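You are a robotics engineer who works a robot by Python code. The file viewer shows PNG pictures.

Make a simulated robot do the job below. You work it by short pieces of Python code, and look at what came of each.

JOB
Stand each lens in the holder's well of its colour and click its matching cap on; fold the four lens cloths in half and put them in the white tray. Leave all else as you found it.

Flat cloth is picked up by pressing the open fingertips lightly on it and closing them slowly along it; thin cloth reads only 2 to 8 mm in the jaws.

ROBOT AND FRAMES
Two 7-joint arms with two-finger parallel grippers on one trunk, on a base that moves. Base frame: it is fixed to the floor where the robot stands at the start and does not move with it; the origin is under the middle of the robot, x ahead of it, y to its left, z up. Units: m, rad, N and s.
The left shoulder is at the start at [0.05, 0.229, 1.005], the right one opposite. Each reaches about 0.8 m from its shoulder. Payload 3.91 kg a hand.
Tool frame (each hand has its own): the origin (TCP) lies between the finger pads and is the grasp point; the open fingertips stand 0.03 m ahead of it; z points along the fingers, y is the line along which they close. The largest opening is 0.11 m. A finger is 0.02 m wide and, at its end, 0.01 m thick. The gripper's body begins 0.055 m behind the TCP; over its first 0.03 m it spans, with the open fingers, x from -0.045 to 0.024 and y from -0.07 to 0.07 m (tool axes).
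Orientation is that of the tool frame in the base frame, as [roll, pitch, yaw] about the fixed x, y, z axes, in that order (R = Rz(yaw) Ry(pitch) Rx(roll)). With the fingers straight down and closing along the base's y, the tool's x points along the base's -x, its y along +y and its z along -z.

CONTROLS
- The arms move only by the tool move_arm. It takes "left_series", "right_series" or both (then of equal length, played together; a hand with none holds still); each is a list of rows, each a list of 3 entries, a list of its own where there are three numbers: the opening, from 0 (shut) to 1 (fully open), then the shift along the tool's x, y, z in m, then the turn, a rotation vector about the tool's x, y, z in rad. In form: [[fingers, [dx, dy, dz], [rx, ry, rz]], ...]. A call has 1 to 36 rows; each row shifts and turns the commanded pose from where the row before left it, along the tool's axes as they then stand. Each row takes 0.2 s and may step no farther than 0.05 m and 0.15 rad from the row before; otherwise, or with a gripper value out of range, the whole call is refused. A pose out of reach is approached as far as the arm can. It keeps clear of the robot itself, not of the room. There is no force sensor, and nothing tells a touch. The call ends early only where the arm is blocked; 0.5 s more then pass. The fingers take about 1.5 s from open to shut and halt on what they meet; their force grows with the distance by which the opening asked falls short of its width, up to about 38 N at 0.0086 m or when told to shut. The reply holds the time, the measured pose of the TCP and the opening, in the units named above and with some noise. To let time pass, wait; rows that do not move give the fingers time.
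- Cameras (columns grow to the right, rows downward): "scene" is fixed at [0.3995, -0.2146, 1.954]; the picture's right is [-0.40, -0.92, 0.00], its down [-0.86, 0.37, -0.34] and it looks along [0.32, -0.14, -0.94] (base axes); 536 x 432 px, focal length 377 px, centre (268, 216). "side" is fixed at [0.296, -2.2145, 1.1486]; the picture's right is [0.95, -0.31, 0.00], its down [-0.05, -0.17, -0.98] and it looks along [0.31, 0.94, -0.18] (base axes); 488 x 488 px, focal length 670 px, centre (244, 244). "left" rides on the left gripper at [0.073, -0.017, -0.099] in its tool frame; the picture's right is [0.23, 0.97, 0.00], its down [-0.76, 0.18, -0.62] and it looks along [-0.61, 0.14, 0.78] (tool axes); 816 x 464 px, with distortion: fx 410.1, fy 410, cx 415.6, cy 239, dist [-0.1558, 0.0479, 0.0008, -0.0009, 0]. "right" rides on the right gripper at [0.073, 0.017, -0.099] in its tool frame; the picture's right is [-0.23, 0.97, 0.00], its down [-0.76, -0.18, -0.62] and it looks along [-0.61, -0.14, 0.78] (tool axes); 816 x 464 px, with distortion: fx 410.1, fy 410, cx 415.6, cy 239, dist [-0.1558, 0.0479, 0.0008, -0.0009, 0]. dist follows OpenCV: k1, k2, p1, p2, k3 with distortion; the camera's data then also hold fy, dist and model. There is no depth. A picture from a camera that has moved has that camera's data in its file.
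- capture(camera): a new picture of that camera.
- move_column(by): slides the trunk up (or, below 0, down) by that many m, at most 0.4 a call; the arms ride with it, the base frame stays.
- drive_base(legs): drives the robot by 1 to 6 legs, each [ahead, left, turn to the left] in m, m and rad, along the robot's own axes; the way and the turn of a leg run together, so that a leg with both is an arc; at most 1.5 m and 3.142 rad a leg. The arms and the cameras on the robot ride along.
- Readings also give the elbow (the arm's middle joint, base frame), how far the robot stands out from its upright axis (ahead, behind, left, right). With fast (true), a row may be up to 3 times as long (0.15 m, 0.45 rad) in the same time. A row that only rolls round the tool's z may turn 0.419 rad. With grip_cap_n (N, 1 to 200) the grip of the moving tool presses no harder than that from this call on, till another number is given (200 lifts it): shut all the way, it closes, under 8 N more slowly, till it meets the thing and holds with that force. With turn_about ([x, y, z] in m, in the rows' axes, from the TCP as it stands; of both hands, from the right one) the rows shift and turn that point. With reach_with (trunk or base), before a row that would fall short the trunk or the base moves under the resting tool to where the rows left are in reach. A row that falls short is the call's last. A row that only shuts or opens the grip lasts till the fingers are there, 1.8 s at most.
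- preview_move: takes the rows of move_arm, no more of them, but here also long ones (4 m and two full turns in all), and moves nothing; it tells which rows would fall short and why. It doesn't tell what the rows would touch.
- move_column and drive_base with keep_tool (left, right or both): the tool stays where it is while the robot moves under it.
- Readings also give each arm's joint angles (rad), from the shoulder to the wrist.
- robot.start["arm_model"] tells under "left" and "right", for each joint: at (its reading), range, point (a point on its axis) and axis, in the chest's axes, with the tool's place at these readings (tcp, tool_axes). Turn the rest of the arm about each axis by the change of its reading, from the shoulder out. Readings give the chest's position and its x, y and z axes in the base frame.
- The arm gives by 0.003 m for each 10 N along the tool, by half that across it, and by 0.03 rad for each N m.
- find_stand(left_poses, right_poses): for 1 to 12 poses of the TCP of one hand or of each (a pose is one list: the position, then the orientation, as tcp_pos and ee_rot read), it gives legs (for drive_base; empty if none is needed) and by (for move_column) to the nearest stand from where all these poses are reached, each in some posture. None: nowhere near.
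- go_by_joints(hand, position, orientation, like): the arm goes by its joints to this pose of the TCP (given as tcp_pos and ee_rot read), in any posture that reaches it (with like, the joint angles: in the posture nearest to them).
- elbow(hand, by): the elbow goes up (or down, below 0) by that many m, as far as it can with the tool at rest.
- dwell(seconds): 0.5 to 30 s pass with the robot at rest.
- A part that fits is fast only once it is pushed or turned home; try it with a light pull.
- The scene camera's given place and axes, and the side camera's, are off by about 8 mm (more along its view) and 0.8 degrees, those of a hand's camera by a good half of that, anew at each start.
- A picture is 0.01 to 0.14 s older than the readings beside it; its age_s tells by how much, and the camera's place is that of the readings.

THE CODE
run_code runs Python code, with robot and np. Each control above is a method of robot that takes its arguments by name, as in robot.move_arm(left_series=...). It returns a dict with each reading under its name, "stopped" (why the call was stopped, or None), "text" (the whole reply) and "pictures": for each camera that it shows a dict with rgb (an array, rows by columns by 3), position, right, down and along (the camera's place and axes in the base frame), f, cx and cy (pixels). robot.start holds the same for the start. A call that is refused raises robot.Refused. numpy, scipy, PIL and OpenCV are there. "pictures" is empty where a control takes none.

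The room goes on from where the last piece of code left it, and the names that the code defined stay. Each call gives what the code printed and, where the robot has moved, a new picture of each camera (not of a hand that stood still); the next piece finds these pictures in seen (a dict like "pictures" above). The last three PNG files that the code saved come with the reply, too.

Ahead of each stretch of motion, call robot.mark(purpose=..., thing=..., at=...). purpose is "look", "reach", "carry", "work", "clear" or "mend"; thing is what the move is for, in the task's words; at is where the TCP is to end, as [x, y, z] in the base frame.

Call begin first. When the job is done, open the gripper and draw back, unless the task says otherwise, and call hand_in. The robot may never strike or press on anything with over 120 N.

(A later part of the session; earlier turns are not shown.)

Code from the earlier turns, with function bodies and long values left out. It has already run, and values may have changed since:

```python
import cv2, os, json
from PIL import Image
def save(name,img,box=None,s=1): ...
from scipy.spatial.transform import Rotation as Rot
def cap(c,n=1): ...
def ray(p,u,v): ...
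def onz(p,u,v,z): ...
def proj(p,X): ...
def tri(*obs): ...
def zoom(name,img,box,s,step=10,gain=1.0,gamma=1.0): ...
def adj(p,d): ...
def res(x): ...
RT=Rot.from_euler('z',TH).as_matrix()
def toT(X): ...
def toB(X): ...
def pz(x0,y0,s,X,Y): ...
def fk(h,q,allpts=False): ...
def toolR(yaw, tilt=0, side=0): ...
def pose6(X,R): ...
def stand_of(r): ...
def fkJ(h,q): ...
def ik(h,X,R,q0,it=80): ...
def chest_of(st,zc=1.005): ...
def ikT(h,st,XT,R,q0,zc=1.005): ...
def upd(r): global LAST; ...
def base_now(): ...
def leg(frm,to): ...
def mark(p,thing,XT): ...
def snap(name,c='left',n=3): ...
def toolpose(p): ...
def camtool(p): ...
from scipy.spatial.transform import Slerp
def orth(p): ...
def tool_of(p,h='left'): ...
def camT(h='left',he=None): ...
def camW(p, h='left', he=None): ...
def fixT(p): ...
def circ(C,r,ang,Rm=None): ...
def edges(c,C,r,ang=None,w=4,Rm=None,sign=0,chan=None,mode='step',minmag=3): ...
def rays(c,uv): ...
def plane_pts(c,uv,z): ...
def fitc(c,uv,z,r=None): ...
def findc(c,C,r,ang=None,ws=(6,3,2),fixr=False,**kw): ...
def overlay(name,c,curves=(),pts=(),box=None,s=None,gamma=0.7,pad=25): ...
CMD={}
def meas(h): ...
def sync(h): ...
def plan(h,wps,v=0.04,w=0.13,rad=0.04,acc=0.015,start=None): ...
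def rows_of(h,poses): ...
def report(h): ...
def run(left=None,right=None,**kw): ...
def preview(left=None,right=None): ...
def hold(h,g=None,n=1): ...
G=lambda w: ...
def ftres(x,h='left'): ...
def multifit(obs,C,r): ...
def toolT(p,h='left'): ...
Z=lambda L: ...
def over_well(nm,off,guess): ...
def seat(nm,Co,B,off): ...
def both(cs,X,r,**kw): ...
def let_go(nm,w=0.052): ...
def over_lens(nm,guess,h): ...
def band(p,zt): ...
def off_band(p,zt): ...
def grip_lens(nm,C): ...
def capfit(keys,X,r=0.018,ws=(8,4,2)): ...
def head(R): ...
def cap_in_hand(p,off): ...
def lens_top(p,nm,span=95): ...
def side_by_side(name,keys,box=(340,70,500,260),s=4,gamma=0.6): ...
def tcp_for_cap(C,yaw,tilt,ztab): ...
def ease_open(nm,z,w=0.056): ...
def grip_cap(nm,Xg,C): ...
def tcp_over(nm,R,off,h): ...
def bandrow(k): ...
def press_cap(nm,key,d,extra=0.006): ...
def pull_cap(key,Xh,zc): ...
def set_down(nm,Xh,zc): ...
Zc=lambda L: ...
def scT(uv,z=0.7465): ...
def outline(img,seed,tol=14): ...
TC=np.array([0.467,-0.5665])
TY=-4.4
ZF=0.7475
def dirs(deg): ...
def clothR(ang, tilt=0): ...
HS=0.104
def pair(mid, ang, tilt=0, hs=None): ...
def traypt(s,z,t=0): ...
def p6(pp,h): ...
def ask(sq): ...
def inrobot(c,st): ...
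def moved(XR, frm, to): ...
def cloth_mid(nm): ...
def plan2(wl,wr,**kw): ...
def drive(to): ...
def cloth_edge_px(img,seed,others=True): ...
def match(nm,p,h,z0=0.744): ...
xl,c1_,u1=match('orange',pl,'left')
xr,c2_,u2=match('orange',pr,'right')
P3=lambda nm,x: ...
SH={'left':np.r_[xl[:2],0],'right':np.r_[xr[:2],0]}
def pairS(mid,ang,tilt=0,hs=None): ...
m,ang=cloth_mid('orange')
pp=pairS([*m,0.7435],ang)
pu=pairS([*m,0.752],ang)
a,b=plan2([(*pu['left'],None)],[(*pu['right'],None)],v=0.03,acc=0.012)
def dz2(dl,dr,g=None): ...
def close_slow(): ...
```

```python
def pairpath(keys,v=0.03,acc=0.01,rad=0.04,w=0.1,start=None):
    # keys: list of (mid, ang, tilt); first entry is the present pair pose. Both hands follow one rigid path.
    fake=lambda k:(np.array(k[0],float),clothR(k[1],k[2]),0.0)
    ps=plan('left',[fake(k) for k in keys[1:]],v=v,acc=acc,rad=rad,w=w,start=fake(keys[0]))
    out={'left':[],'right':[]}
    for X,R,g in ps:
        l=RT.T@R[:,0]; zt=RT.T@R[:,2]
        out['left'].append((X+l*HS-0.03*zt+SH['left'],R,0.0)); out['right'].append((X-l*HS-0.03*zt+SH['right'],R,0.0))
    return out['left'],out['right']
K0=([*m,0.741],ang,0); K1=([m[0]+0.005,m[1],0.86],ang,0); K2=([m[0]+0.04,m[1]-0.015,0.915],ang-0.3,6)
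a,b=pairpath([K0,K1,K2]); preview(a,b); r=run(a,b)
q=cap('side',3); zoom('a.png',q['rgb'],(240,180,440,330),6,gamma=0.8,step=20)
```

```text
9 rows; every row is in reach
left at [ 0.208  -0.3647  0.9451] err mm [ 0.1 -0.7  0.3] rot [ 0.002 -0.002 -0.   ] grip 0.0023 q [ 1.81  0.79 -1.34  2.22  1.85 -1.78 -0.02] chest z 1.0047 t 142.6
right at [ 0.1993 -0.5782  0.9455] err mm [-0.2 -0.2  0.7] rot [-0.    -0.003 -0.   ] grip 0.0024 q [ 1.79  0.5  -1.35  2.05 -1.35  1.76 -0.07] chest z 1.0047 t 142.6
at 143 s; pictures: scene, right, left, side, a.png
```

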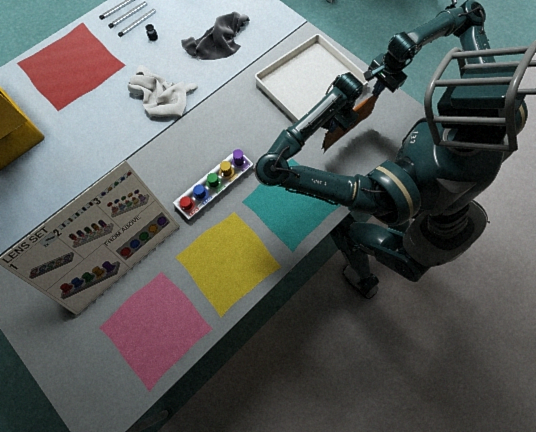

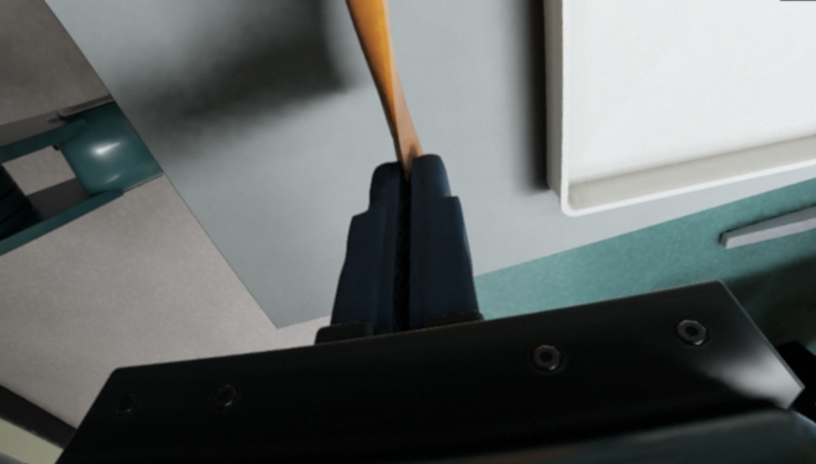

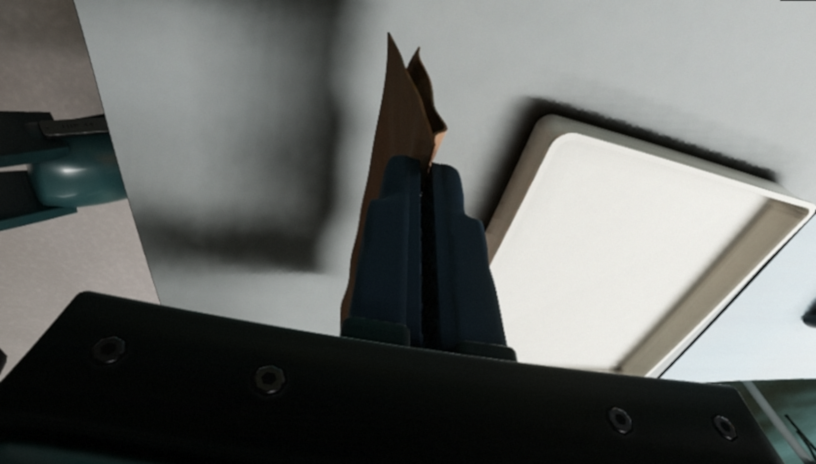

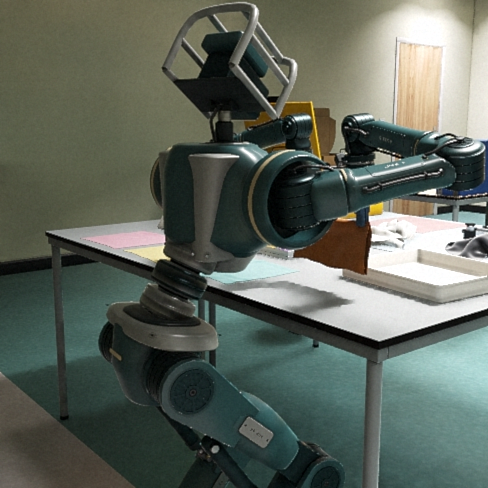

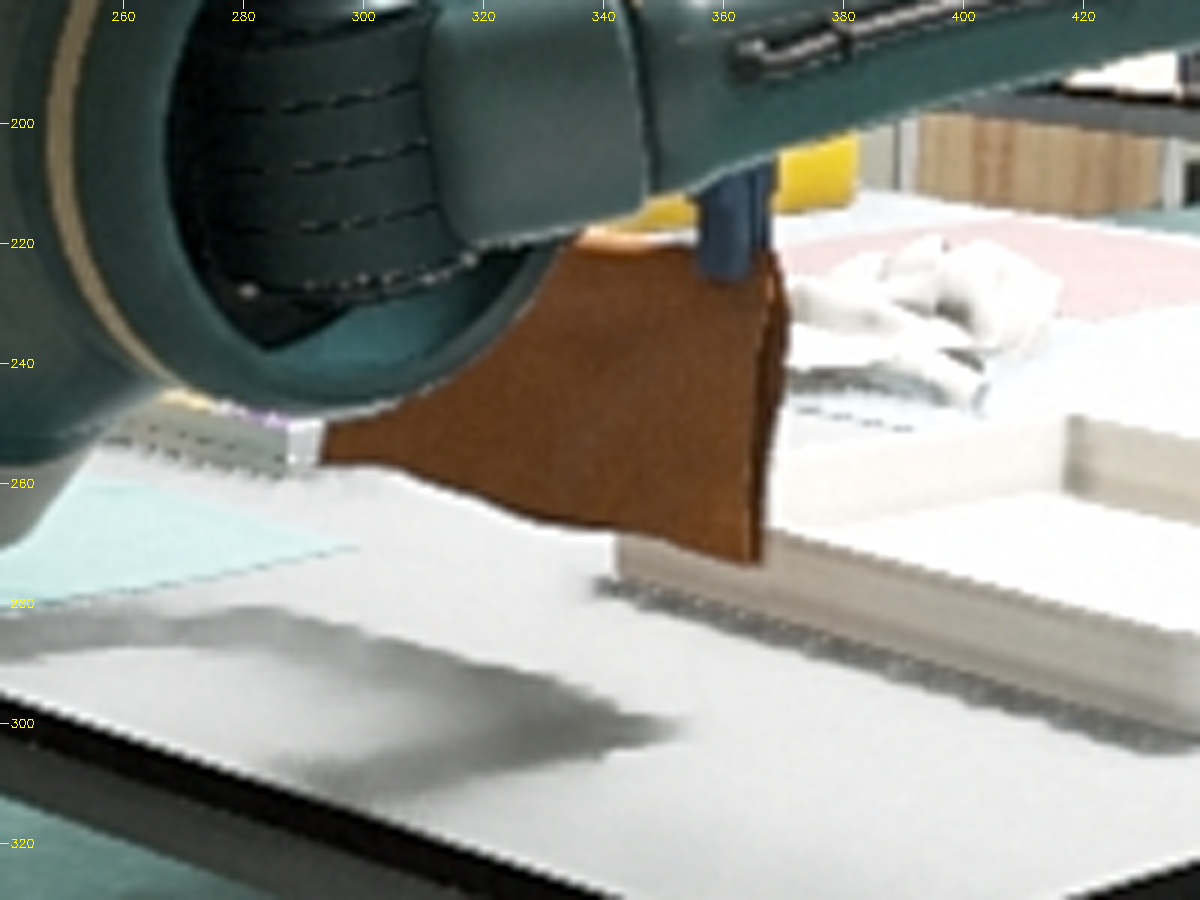

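```python
K3=(traypt(0.07,0.912),TY,36); K4=(traypt(0.135,ZF+0.130),TY,46)
a,b=pairpath([K2,K3,K4],v=0.035,acc=0.008,rad=0.05); preview(a,b)
mark('carry','orange cloth',pairS(traypt(0.012,ZF+0.008),TY,24)['left'][0]); r=run(a,b)
q=cap('side',3); zoom('a.png',q['rgb'],(320,180,488,320),7,gamma=0.8,step=20)
```

```text
16 rows; every row is in reach
left at [ 0.5881 -0.4681  0.8977] err mm [ 0.1 -0.6 -0.6] rot [-0.004  0.003  0.004] grip 0.0023 q [ 1.61  0.22 -1.56  0.97  0.97 -1.08 -0.62] chest z 1.003 t 147.0
right at [ 0.5746 -0.6809  0.8982] err mm [ 0.2  0.3 -0.1] rot [-0.002 -0.004  0.001] grip 0.0024 q [ 1.59  0.27 -1.52  0.93 -2.1   0.99 -0.82] chest z 1.003 t 147.0
at 147 s; pictures: scene, right, left, side, a.png
```

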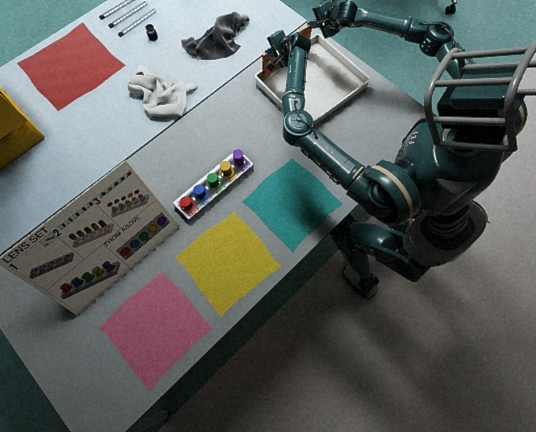

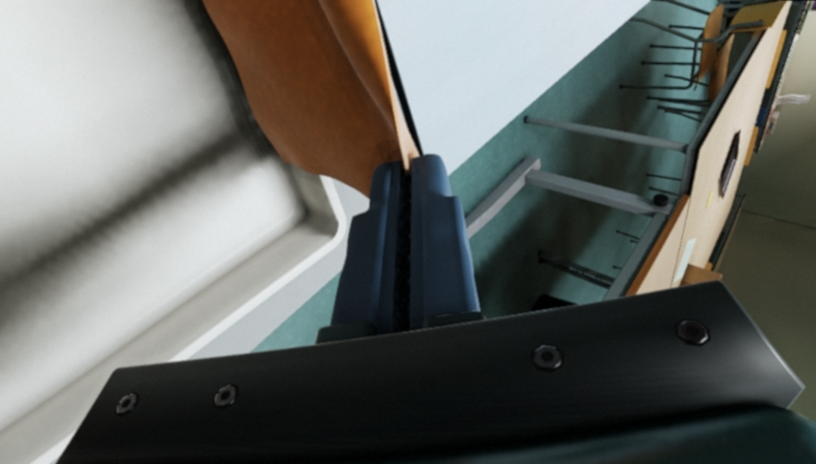

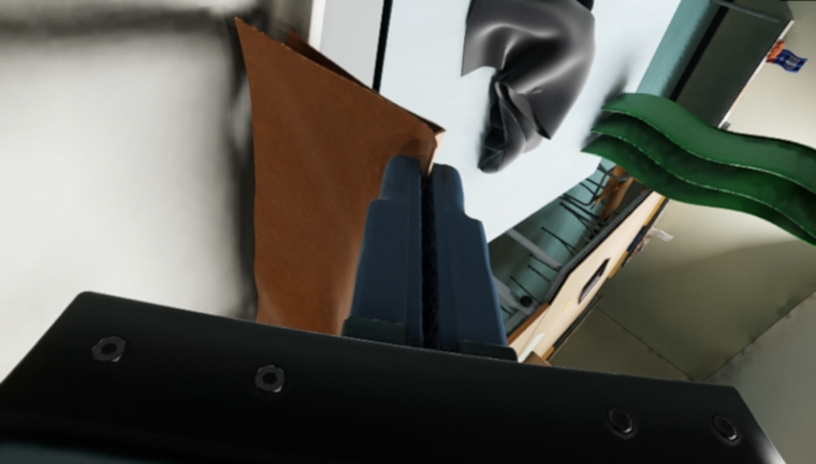

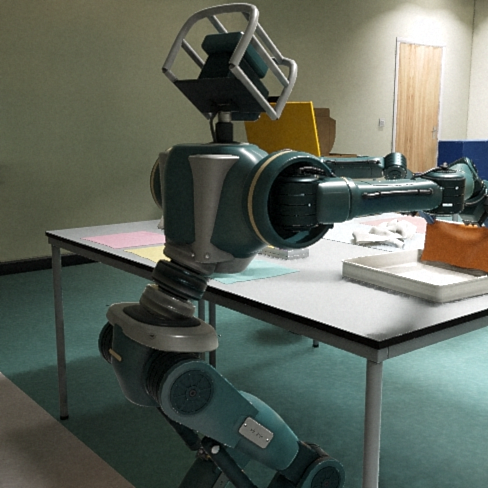

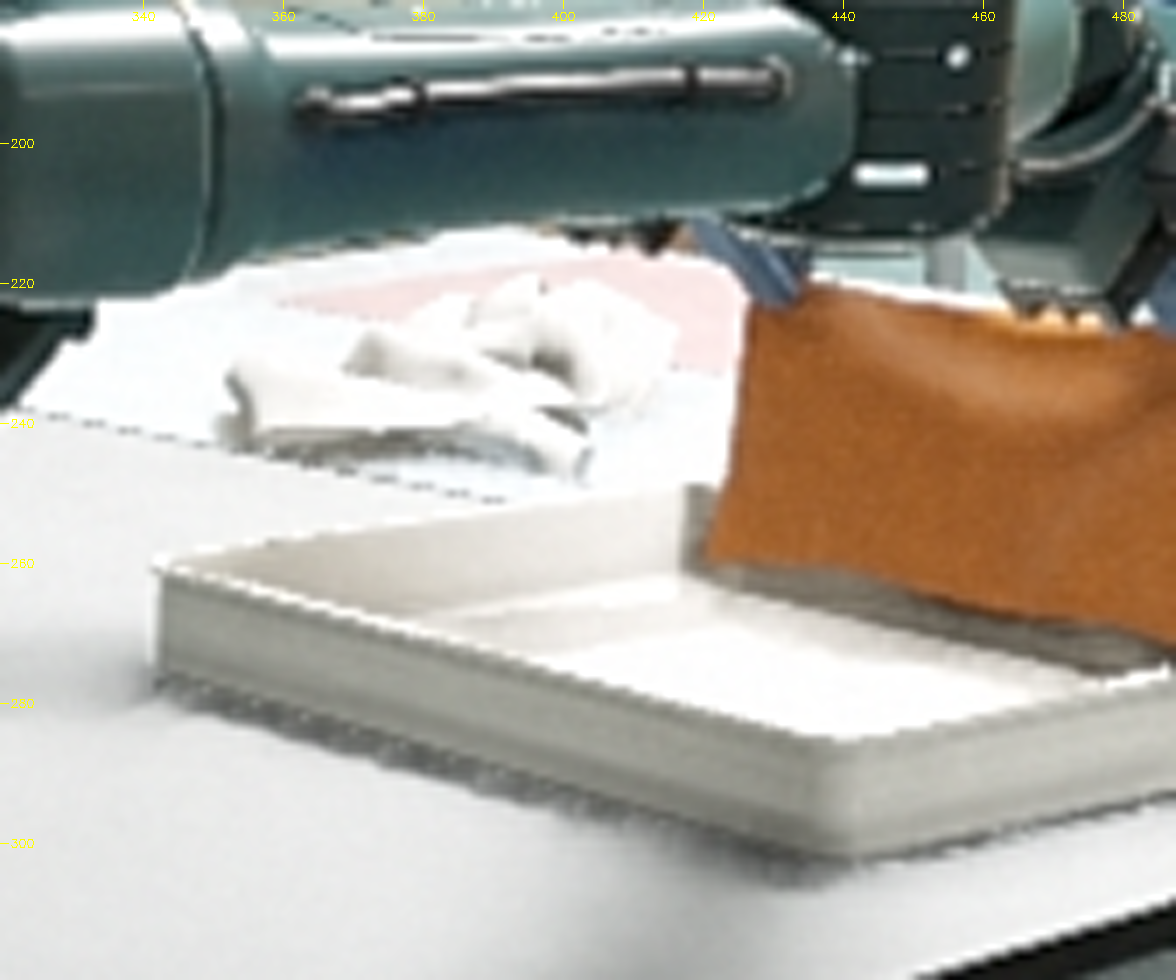

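```python
K5=(traypt(0.128,ZF+0.114),TY,45); K6=(traypt(0.098,ZF+0.096),TY,41); K7=(traypt(0.075,ZF+0.074),TY,37)
a,b=pairpath([K4,K5,K6,K7],v=0.016,acc=0.008,rad=0.02); preview(a,b); r=run(a,b)
q=cap('side',3); zoom('a.png',q['rgb'],(320,180,488,320),7,gamma=0.8,step=20)
```

```text
7 rows; every row is in reach
left at [ 0.5321 -0.4632  0.8455] err mm [ 0.4 -0.   0. ] rot [-0.002  0.003  0.003] grip 0.0023 q [ 1.57  0.32 -1.59  1.2   1.02 -1.2  -0.52] chest z 1.0042 t 152.6
right at [ 0.5185 -0.6766  0.8461] err mm [0.4 0.3 0.6] rot [-0.002  0.002  0.001] grip 0.0024 q [ 1.54  0.39 -1.54  1.18 -2.07  1.12 -0.72] chest z 1.0042 t 152.6
at 153 s; pictures: scene, right, left, side, a.png
```

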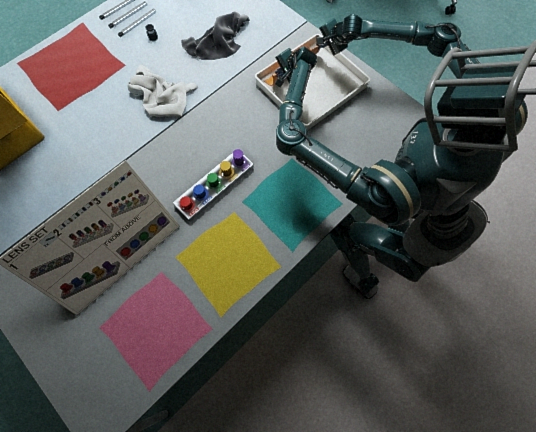

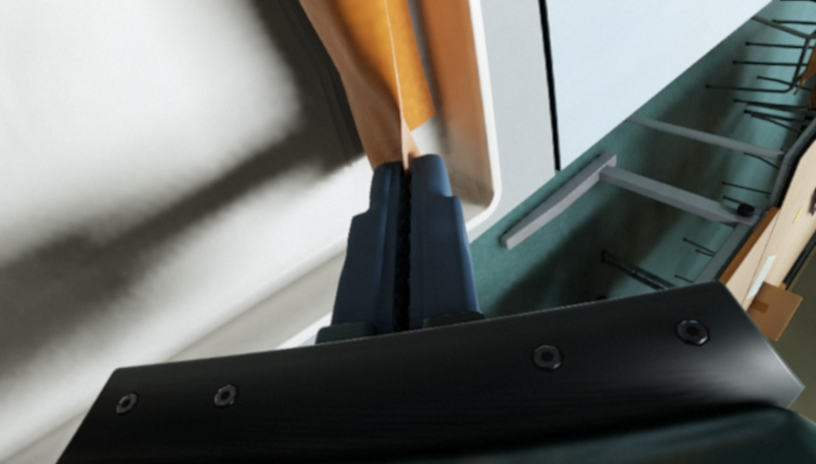

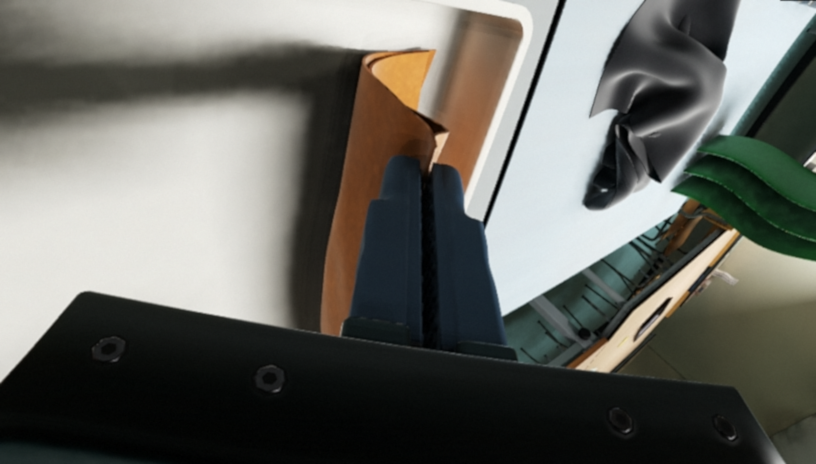

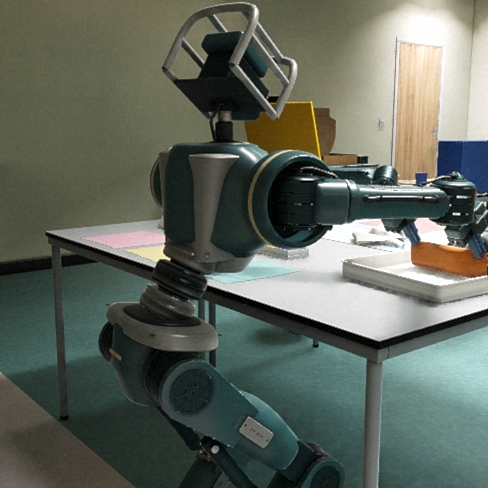

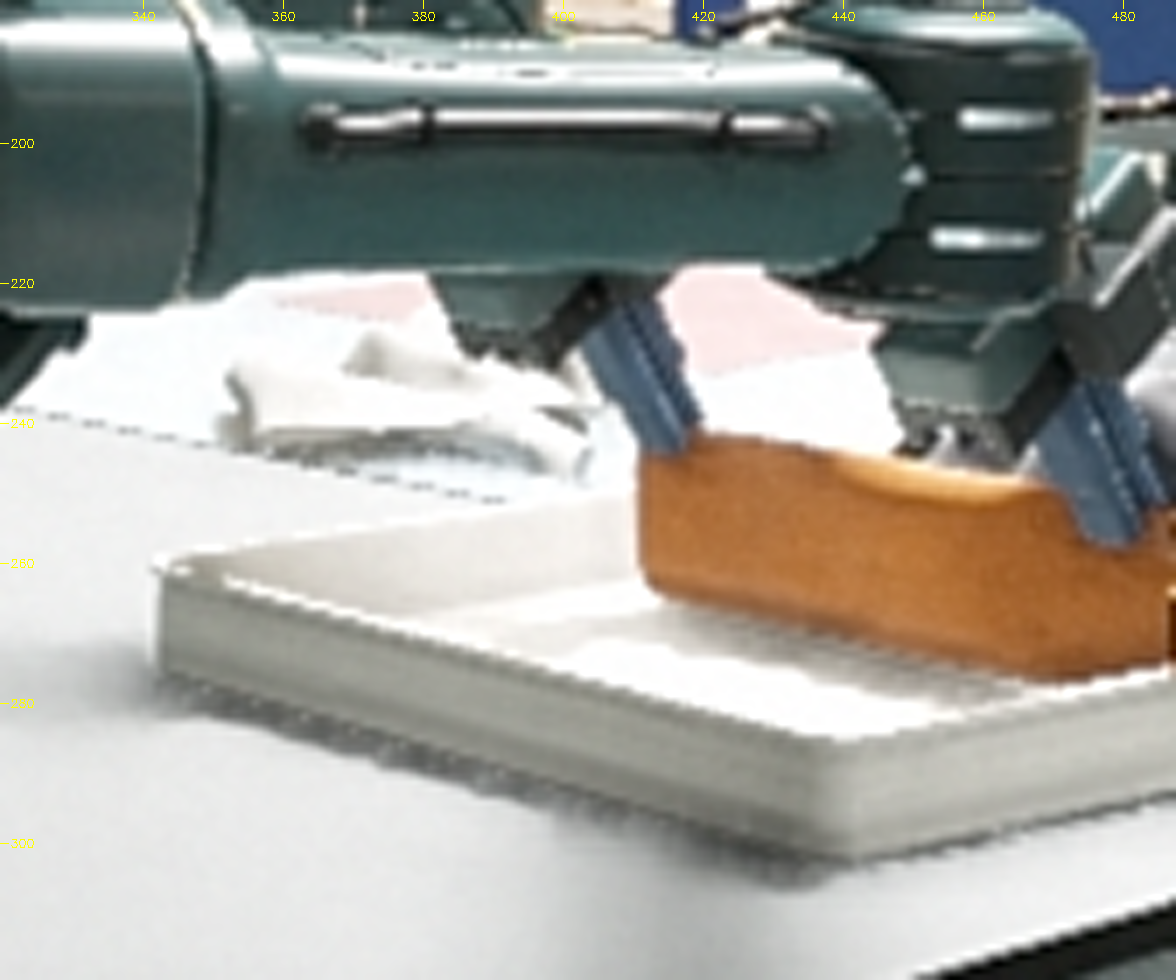

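```python
K8=(traypt(0.04,ZF+0.036),TY,30); K9=(traypt(0.010,ZF+0.009),TY,25)
a,b=pairpath([K7,K8,K9],v=0.018,acc=0.008,rad=0.02); preview(a,b); r=run(a,b)
```

```text
7 rows; every row is in reach
left at [ 0.4726 -0.4593  0.7835] err mm [ 0.4 -0.6 -0.2] rot [-0.    -0.002  0.001] grip 0.0023 q [ 1.5   0.36 -1.62  1.34  1.13 -1.27 -0.46] chest z 1.0032 t 158.3
right at [ 0.4588 -0.6724  0.7843] err mm [ 0.2 -0.1  0.6] rot [0.004 0.    0.001] grip 0.0024 q [ 1.48  0.45 -1.58  1.32 -1.97  1.22 -0.68] chest z 1.0032 t 158.3
at 158 s; pictures: scene, right, left, side
```

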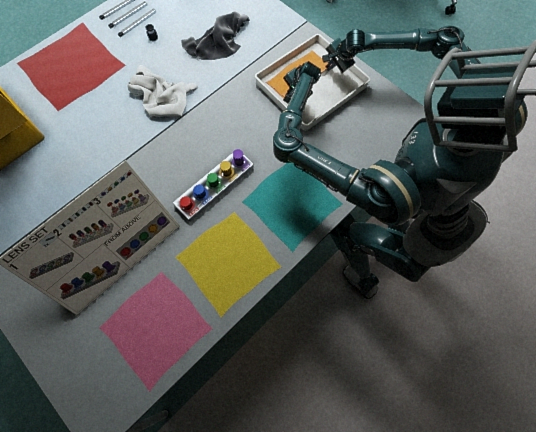

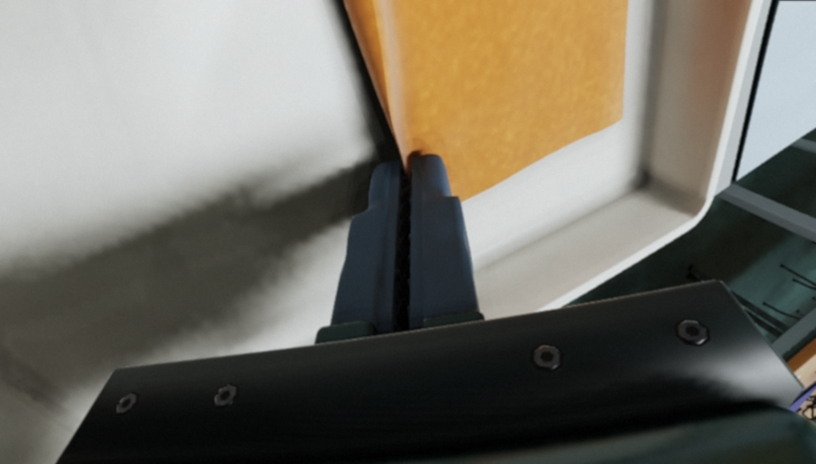

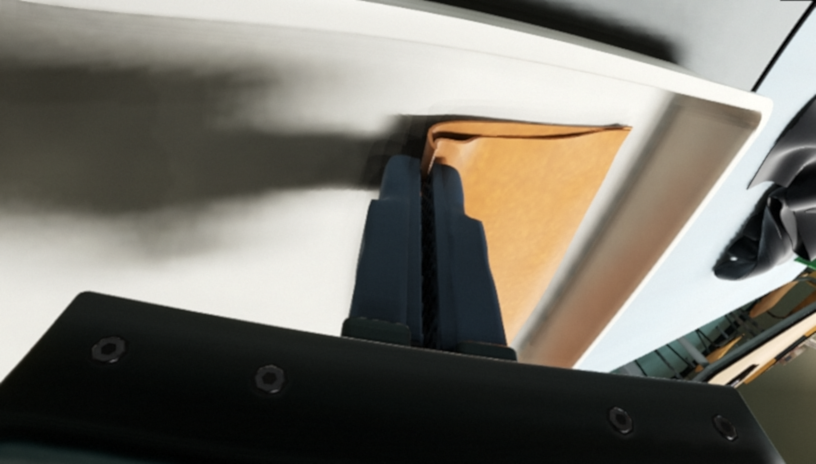

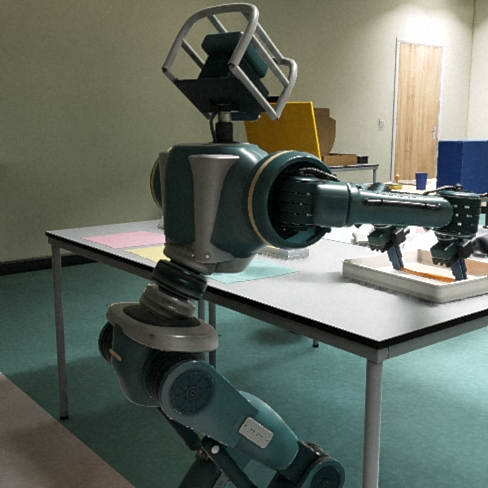

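```python
def release(nm,back=0.008,w=0.03,tilt=25):
    f,l=dirs(TY); out=[]
    mark('clear',nm+' cloth',CMD['left'][0]+[-0.03,0,0.06])
    for h in('left','right'):
        X,R,g=CMD[h]; up=w/2*np.sin(np.radians(tilt)); ps=[]
        for k in(0.33,0.67,1.0): ps.append((X+k*(np.array([0,0,up])-f*back),R,G(w*k)))
        Xo=ps[-1][0]; zt=RT.T@R[:,2]
        ps+=[(Xo,R,G(w))]+[(Xo-zt*d,R,G(w)) for d in(0.006,0.018,0.038,0.06)]
        out.append(ps)
    return out
a,b=release('orange'); r=run(a,b)
```

```text
left at [ 0.439  -0.4559  0.8441] err mm [ 0.   0.2 -0.3] rot [-0.    -0.002  0.001] grip 0.03 q [ 1.59  0.43 -1.56  1.52  1.18 -1.42 -0.4 ] chest z 1.0032 t 160.3
right at [ 0.4254 -0.6701  0.8453] err mm [ 0.  -0.4  0.9] rot [ 0.004 -0.003  0.003] grip 0.0305 q [ 1.58  0.54 -1.54  1.52 -1.92  1.35 -0.61] chest z 1.0032 t 160.3
at 160 s; pictures: scene, right, left, side
```

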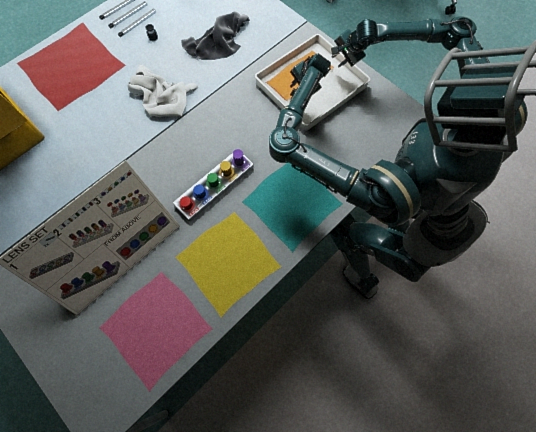

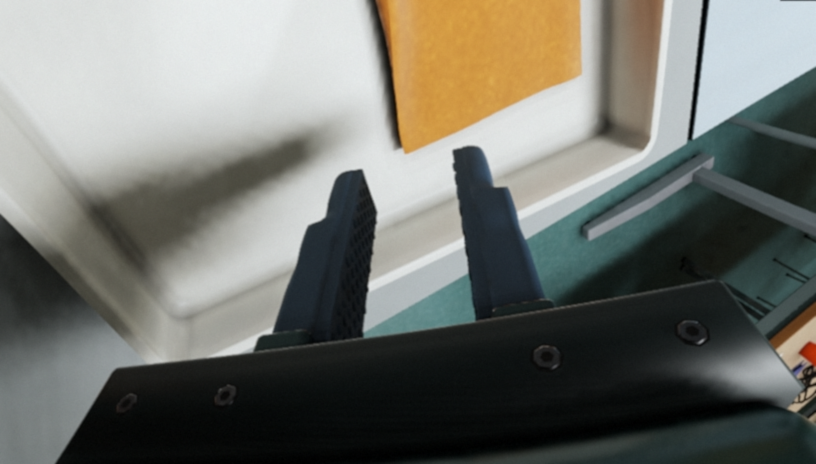

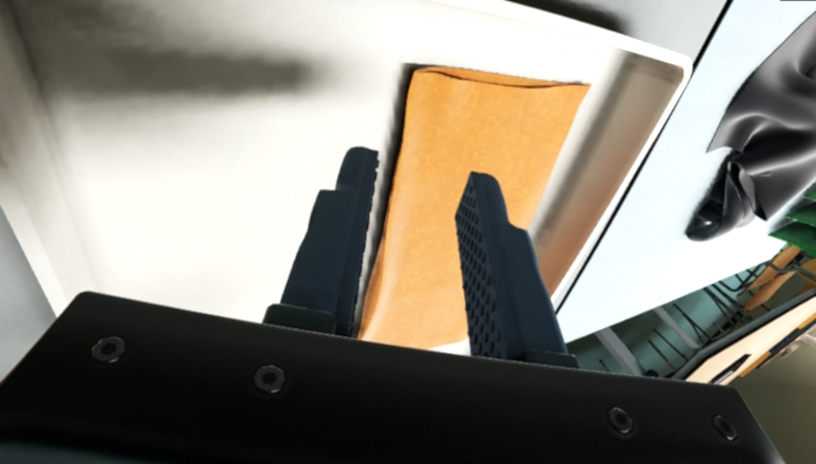

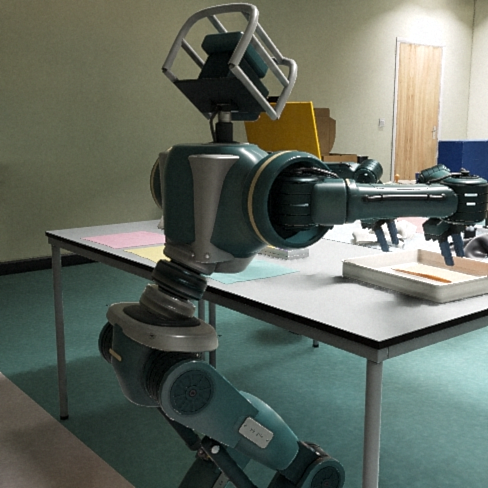

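```python
def totray(P): f,l=dirs(TY); P=np.atleast_2d(P)-np.r_[TC,0]; return np.c_[P@f,P@l].round(4)
pl=snap('or_doneL','left',2); pr=snap('or_doneR','right',2)
print('left corners',totray(plane_pts(camW(pl,'left'),[(591,84),(415,68)],ZF+0.003)-SH['left']))
print('right corners',totray(plane_pts(camW(pr,'right'),[(580,74),(404,153)],ZF+0.003)-SH['right']))
def stand_for(nm):
    m,ang=cloth_mid(nm); h=np.radians(-7); return np.array([m[0]-0.33*np.cos(h)+0.055*np.sin(h),m[1]-0.33*np.sin(h)-0.055*np.cos(h),-7.0])
def go_cloth(nm):
    m,ang=cloth_mid(nm); sn=stand_for(nm); st=base_now(); pp=pairS([*m,0.825],ang)
    L=moved(pp['left'],sn,st); Rr=moved(pp['right'],sn,st); print('stand',sn)
    wl=[(CMD['left'][0]*0.6+L[0]*0.4+[0,0,0.018],Slerp([0,1],Rot.from_matrix([CMD['left'][1],L[1]]))(0.4).as_matrix(),G(0.035)),(L[0],L[1],G(0.04))]
    wr=[(CMD['right'][0]*0.6+Rr[0]*0.4+[0,0,0.018],Slerp([0,1],Rot.from_matrix([CMD['right'][1],Rr[1]]))(0.4).as_matrix(),G(0.035)),(Rr[0],Rr[1],G(0.04))]
    a,b=plan2(wl,wr,v=0.045,w=0.13,rad=0.06); preview(a,b)
    mark('reach',nm+' cloth',pairS([*m,0.743],ang)['left'][0]); r=run(a,b); assert not r['stopped']
    r=drive(sn); assert not r['stopped']
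    pl=snap(nm+'_preL','left',2); pr=snap(nm+'_preR','right',2)
    xl,c1_,u1=match(nm,pl,'left',0.746); xr,c2_,u2=match(nm,pr,'right',0.746)
    overlay('t1.png',c1_,[P3(nm,xl)],[u1[::8]],box=(0,0,816,464),s=1); overlay('t2.png',c2_,[P3(nm,xr)],[u2[::8]],box=(0,0,816,464),s=1)
    Image.fromarray(np.hstack([np.array(Image.open(f)) for f in('t1.png','t2.png')])).save('a.png'); os.remove('t1.png'); os.remove('t2.png')
    return xl,xr
xl,xr=go_cloth('teal')
q=cap('scene',4); zoom('b.png',q['rgb'],(240,20,390,140),7)
```

```text
left corners [[0.1211 0.1285]
 [0.0007 0.124 ]]
right corners [[ 0.1201 -0.1199]
 [-0.0027 -0.1251]]
stand [-0.1678 -0.1724 -7.    ]
9 rows; every row is in reach
left at [ 0.1887 -0.3494  0.855 ] err mm [ 0.5 -0.1 -0. ] rot [0.002 0.    0.003] grip 0.04 q [ 1.61  0.88 -1.44  2.34  1.7  -1.67  0.02] chest z 1.0019 t 162.5
right at [ 0.189  -0.5637  0.8552] err mm [-0.4 -0.   0.2] rot [0.    0.002 0.006] grip 0.0395 q [ 1.61  0.47 -1.46  2.08 -1.48  1.67 -0.09] chest z 1.0019 t 162.5
drive [-0.058  0.291  0.01 ] None -> [-0.169  -0.1718 -7.0111]
left at [ 0.1658 -0.0528  0.8556] err mm [0. 0. 0.] rot [-0. -0.  0.] grip 0.04 q [ 1.61  0.88 -1.44  2.33  1.7  -1.67  0.02] chest z 1.0019 t 165.7
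right at [ 0.1677 -0.2674  0.8553] err mm [0. 0. 0.] rot [-0. -0.  0.] grip 0.0395 q [ 1.61  0.47 -1.46  2.08 -1.48  1.67 -0.09] chest z 1.0019 t 165.7
left teal shift, cloth z [0.0002 0.0034 0.744 ] median mm 0.5 844
right teal shift, cloth z [ 0.0023 -0.0001  0.7445] median mm 0.8 569
at 166 s; pictures: scene, right, left, side, a.png, b.png
```

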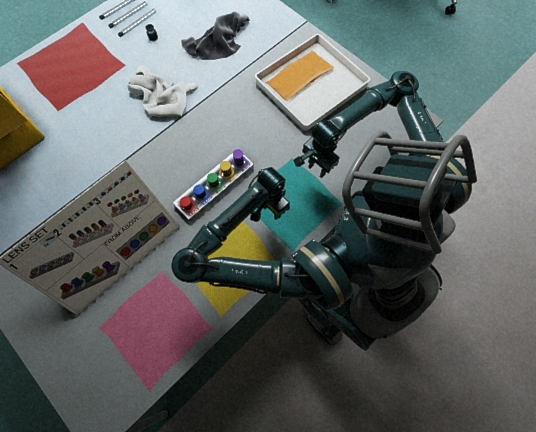

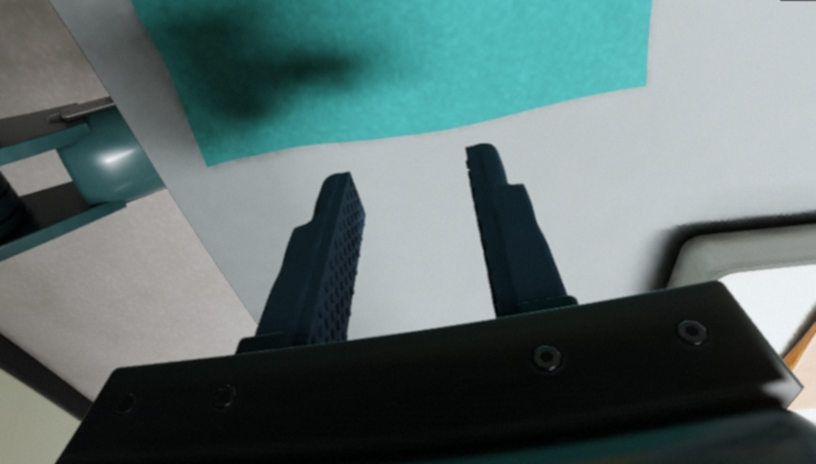

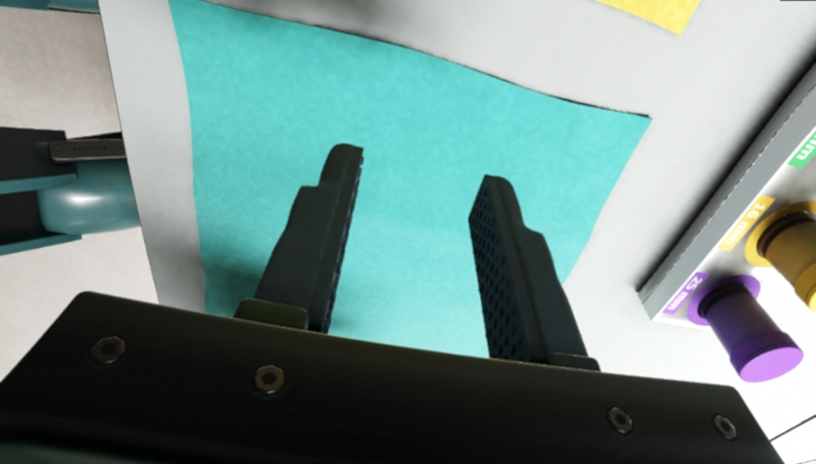

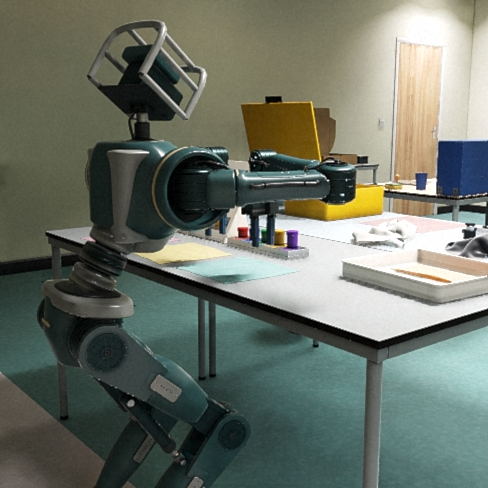

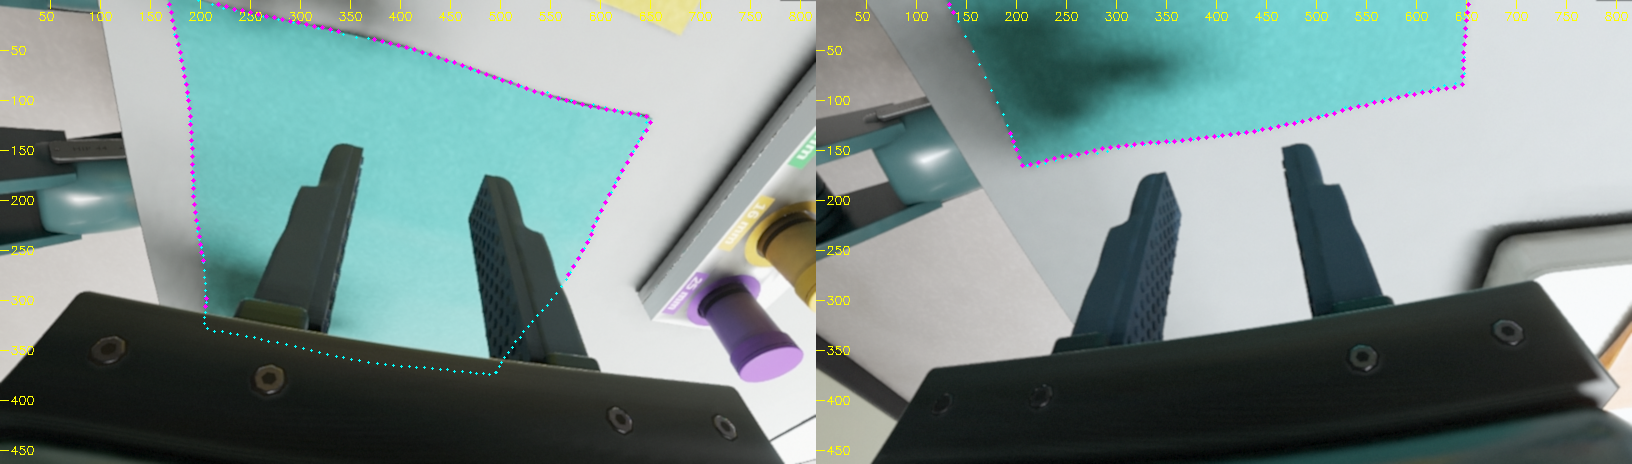

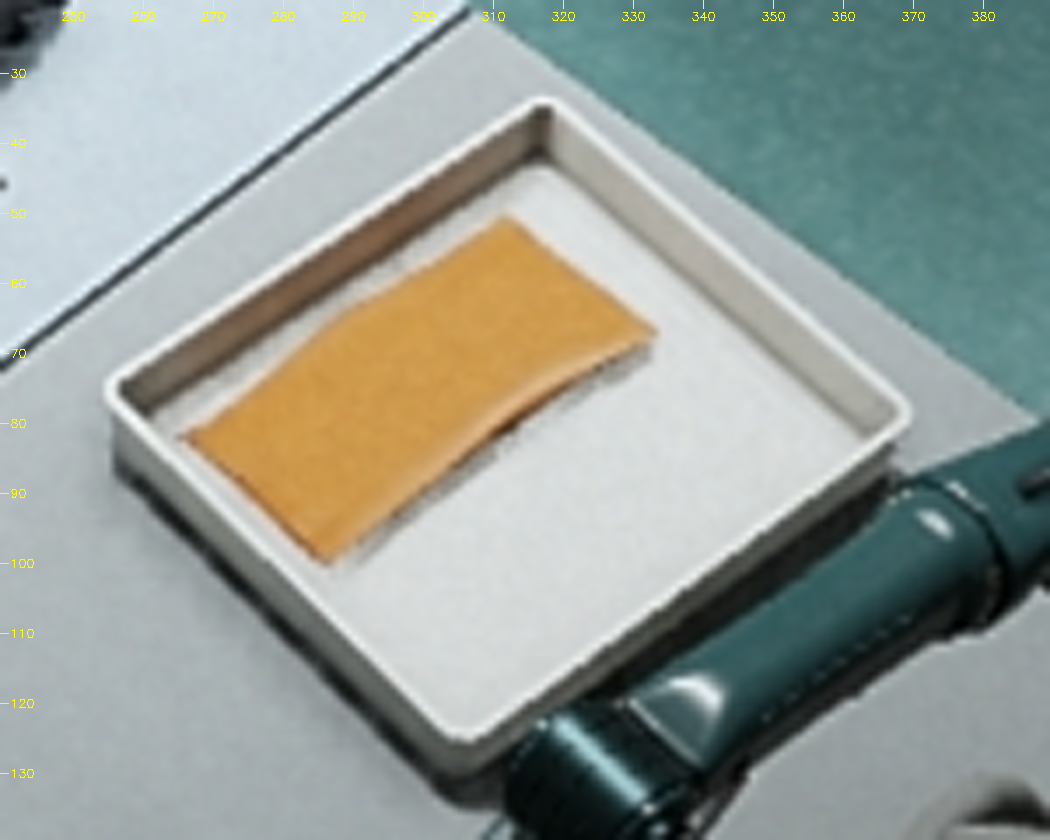

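```python
def press_on(nm,xl,xr,z=0.741):
    global SH
    SH={'left':np.r_[xl[:2],0],'right':np.r_[xr[:2],0]}
    m,ang=cloth_mid(nm); pp=pairS([*m,z],ang); pu=pairS([*m,0.752],ang)
    a,b=plan2([(*pu['left'],None)],[(*pu['right'],None)],v=0.03,acc=0.012)
    for f in(0.5,0.85,1.0):
        a.append((pu['left'][0]*(1-f)+pp['left'][0]*f,pp['left'][1],G(0.04))); b.append((pu['right'][0]*(1-f)+pp['right'][0]*f,pp['right'][1],G(0.04)))
    run(a,b); e=[meas(h)[0][2]-CMD[h][0][2] for h in('left','right')]; print('pressed by mm',np.round(np.array(e)*1000,1)); return m,ang,e
m,ang,e=press_on('teal',xl,xr)
if min(e)>0.001 and max(e)<0.0035:
    mark('work','teal cloth',CMD['left'][0]); close_slow()
```

```text
left at [ 0.1666 -0.0501  0.7729] err mm [0.4 0.5 1.9] rot [ 0.002 -0.004 -0.001] grip 0.0398 q [ 1.42  0.89 -1.57  2.34  1.42 -1.56  0.  ] chest z 1.0022 t 167.5
right at [ 0.169  -0.2619  0.7732] err mm [-0.3  0.2  2.2] rot [-0.002 -0.     0.001] grip 0.0395 q [ 1.46  0.45 -1.6   2.06 -1.69  1.56 -0.09] chest z 1.0022 t 167.5
pressed by mm [1.9 2.2]
left at [ 0.1668 -0.0505  0.773 ] err mm [0.6 0.1 2. ] rot [ 0.    -0.006  0.003] grip 0.0022 q [ 1.42  0.89 -1.57  2.34  1.42 -1.56  0.01] chest z 1.002 t 170.9
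right at [ 0.1687 -0.2613  0.7733] err mm [-0.6  0.8  2.3] rot [-0.002 -0.002  0.006] grip 0.0022 q [ 1.46  0.45 -1.59  2.06 -1.69  1.56 -0.09] chest z 1.002 t 170.9
at 171 s; pictures: scene, right, left, side
```

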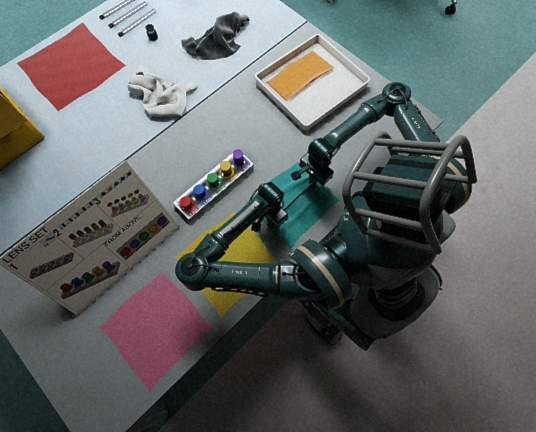

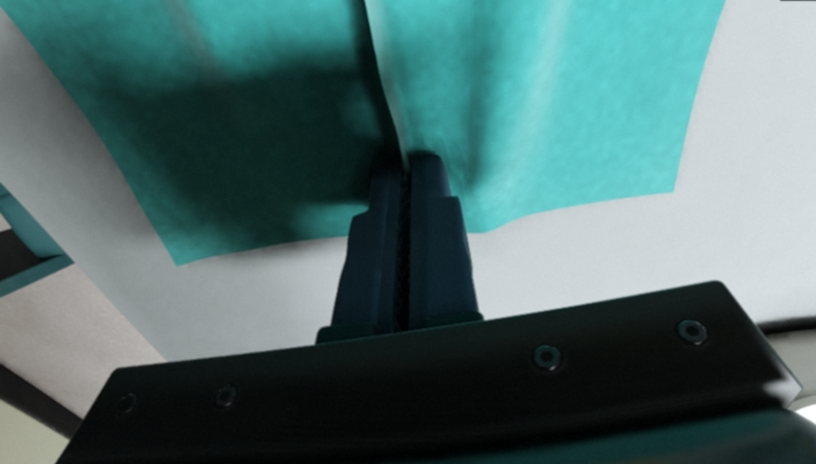

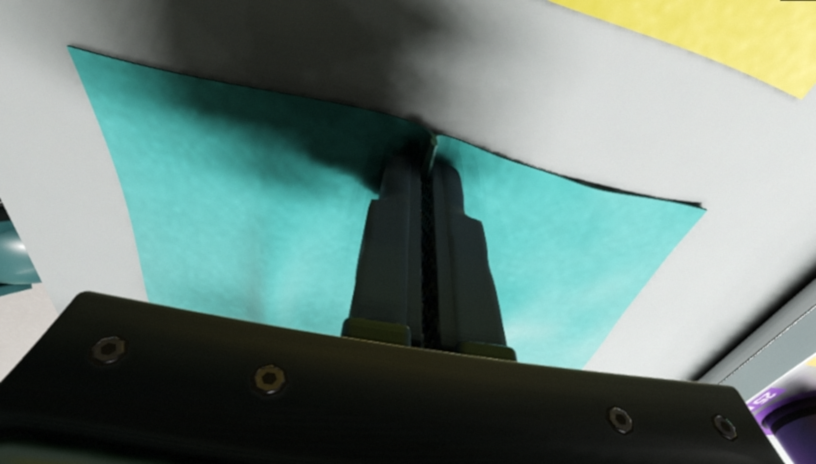

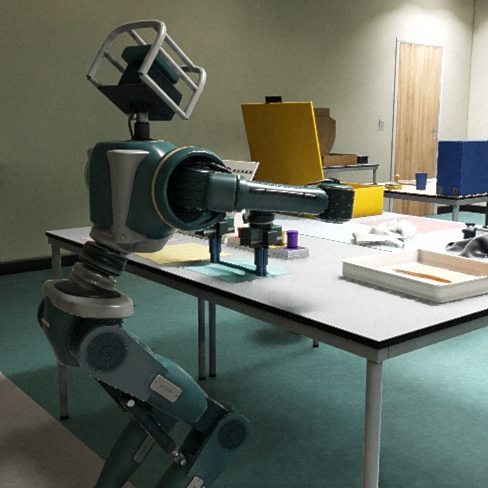

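```python
def lift(m,ang):
    K0=([*m,0.741],ang,0); K1=([m[0]+0.005,m[1],0.86],ang,0); K2=([m[0]+0.04,m[1]-0.015,0.915],ang*0.5+TY*0.5,6)
    a,b=pairpath([K0,K1,K2]); r=run(a,b); return K2
K2=lift(m,ang)
q=cap('side',3); zoom('a.png',q['rgb'],(170,180,370,330),6,gamma=0.8,step=20)
```

```text
left at [ 0.2071 -0.0652  0.9454] err mm [-0.2  0.4  0.6] rot [-0.002 -0.002  0.002] grip 0.0022 q [ 1.77  0.79 -1.31  2.15  1.81 -1.81 -0.08] chest z 1.0017 t 173.3
right at [ 0.202  -0.2761  0.9452] err mm [0.1 0.8 0.4] rot [-0.002  0.001  0.004] grip 0.0022 q [ 1.82  0.47 -1.4   1.95 -1.36  1.73 -0.15] chest z 1.0017 t 173.3
at 174 s; pictures: scene, right, left, side, a.png
```

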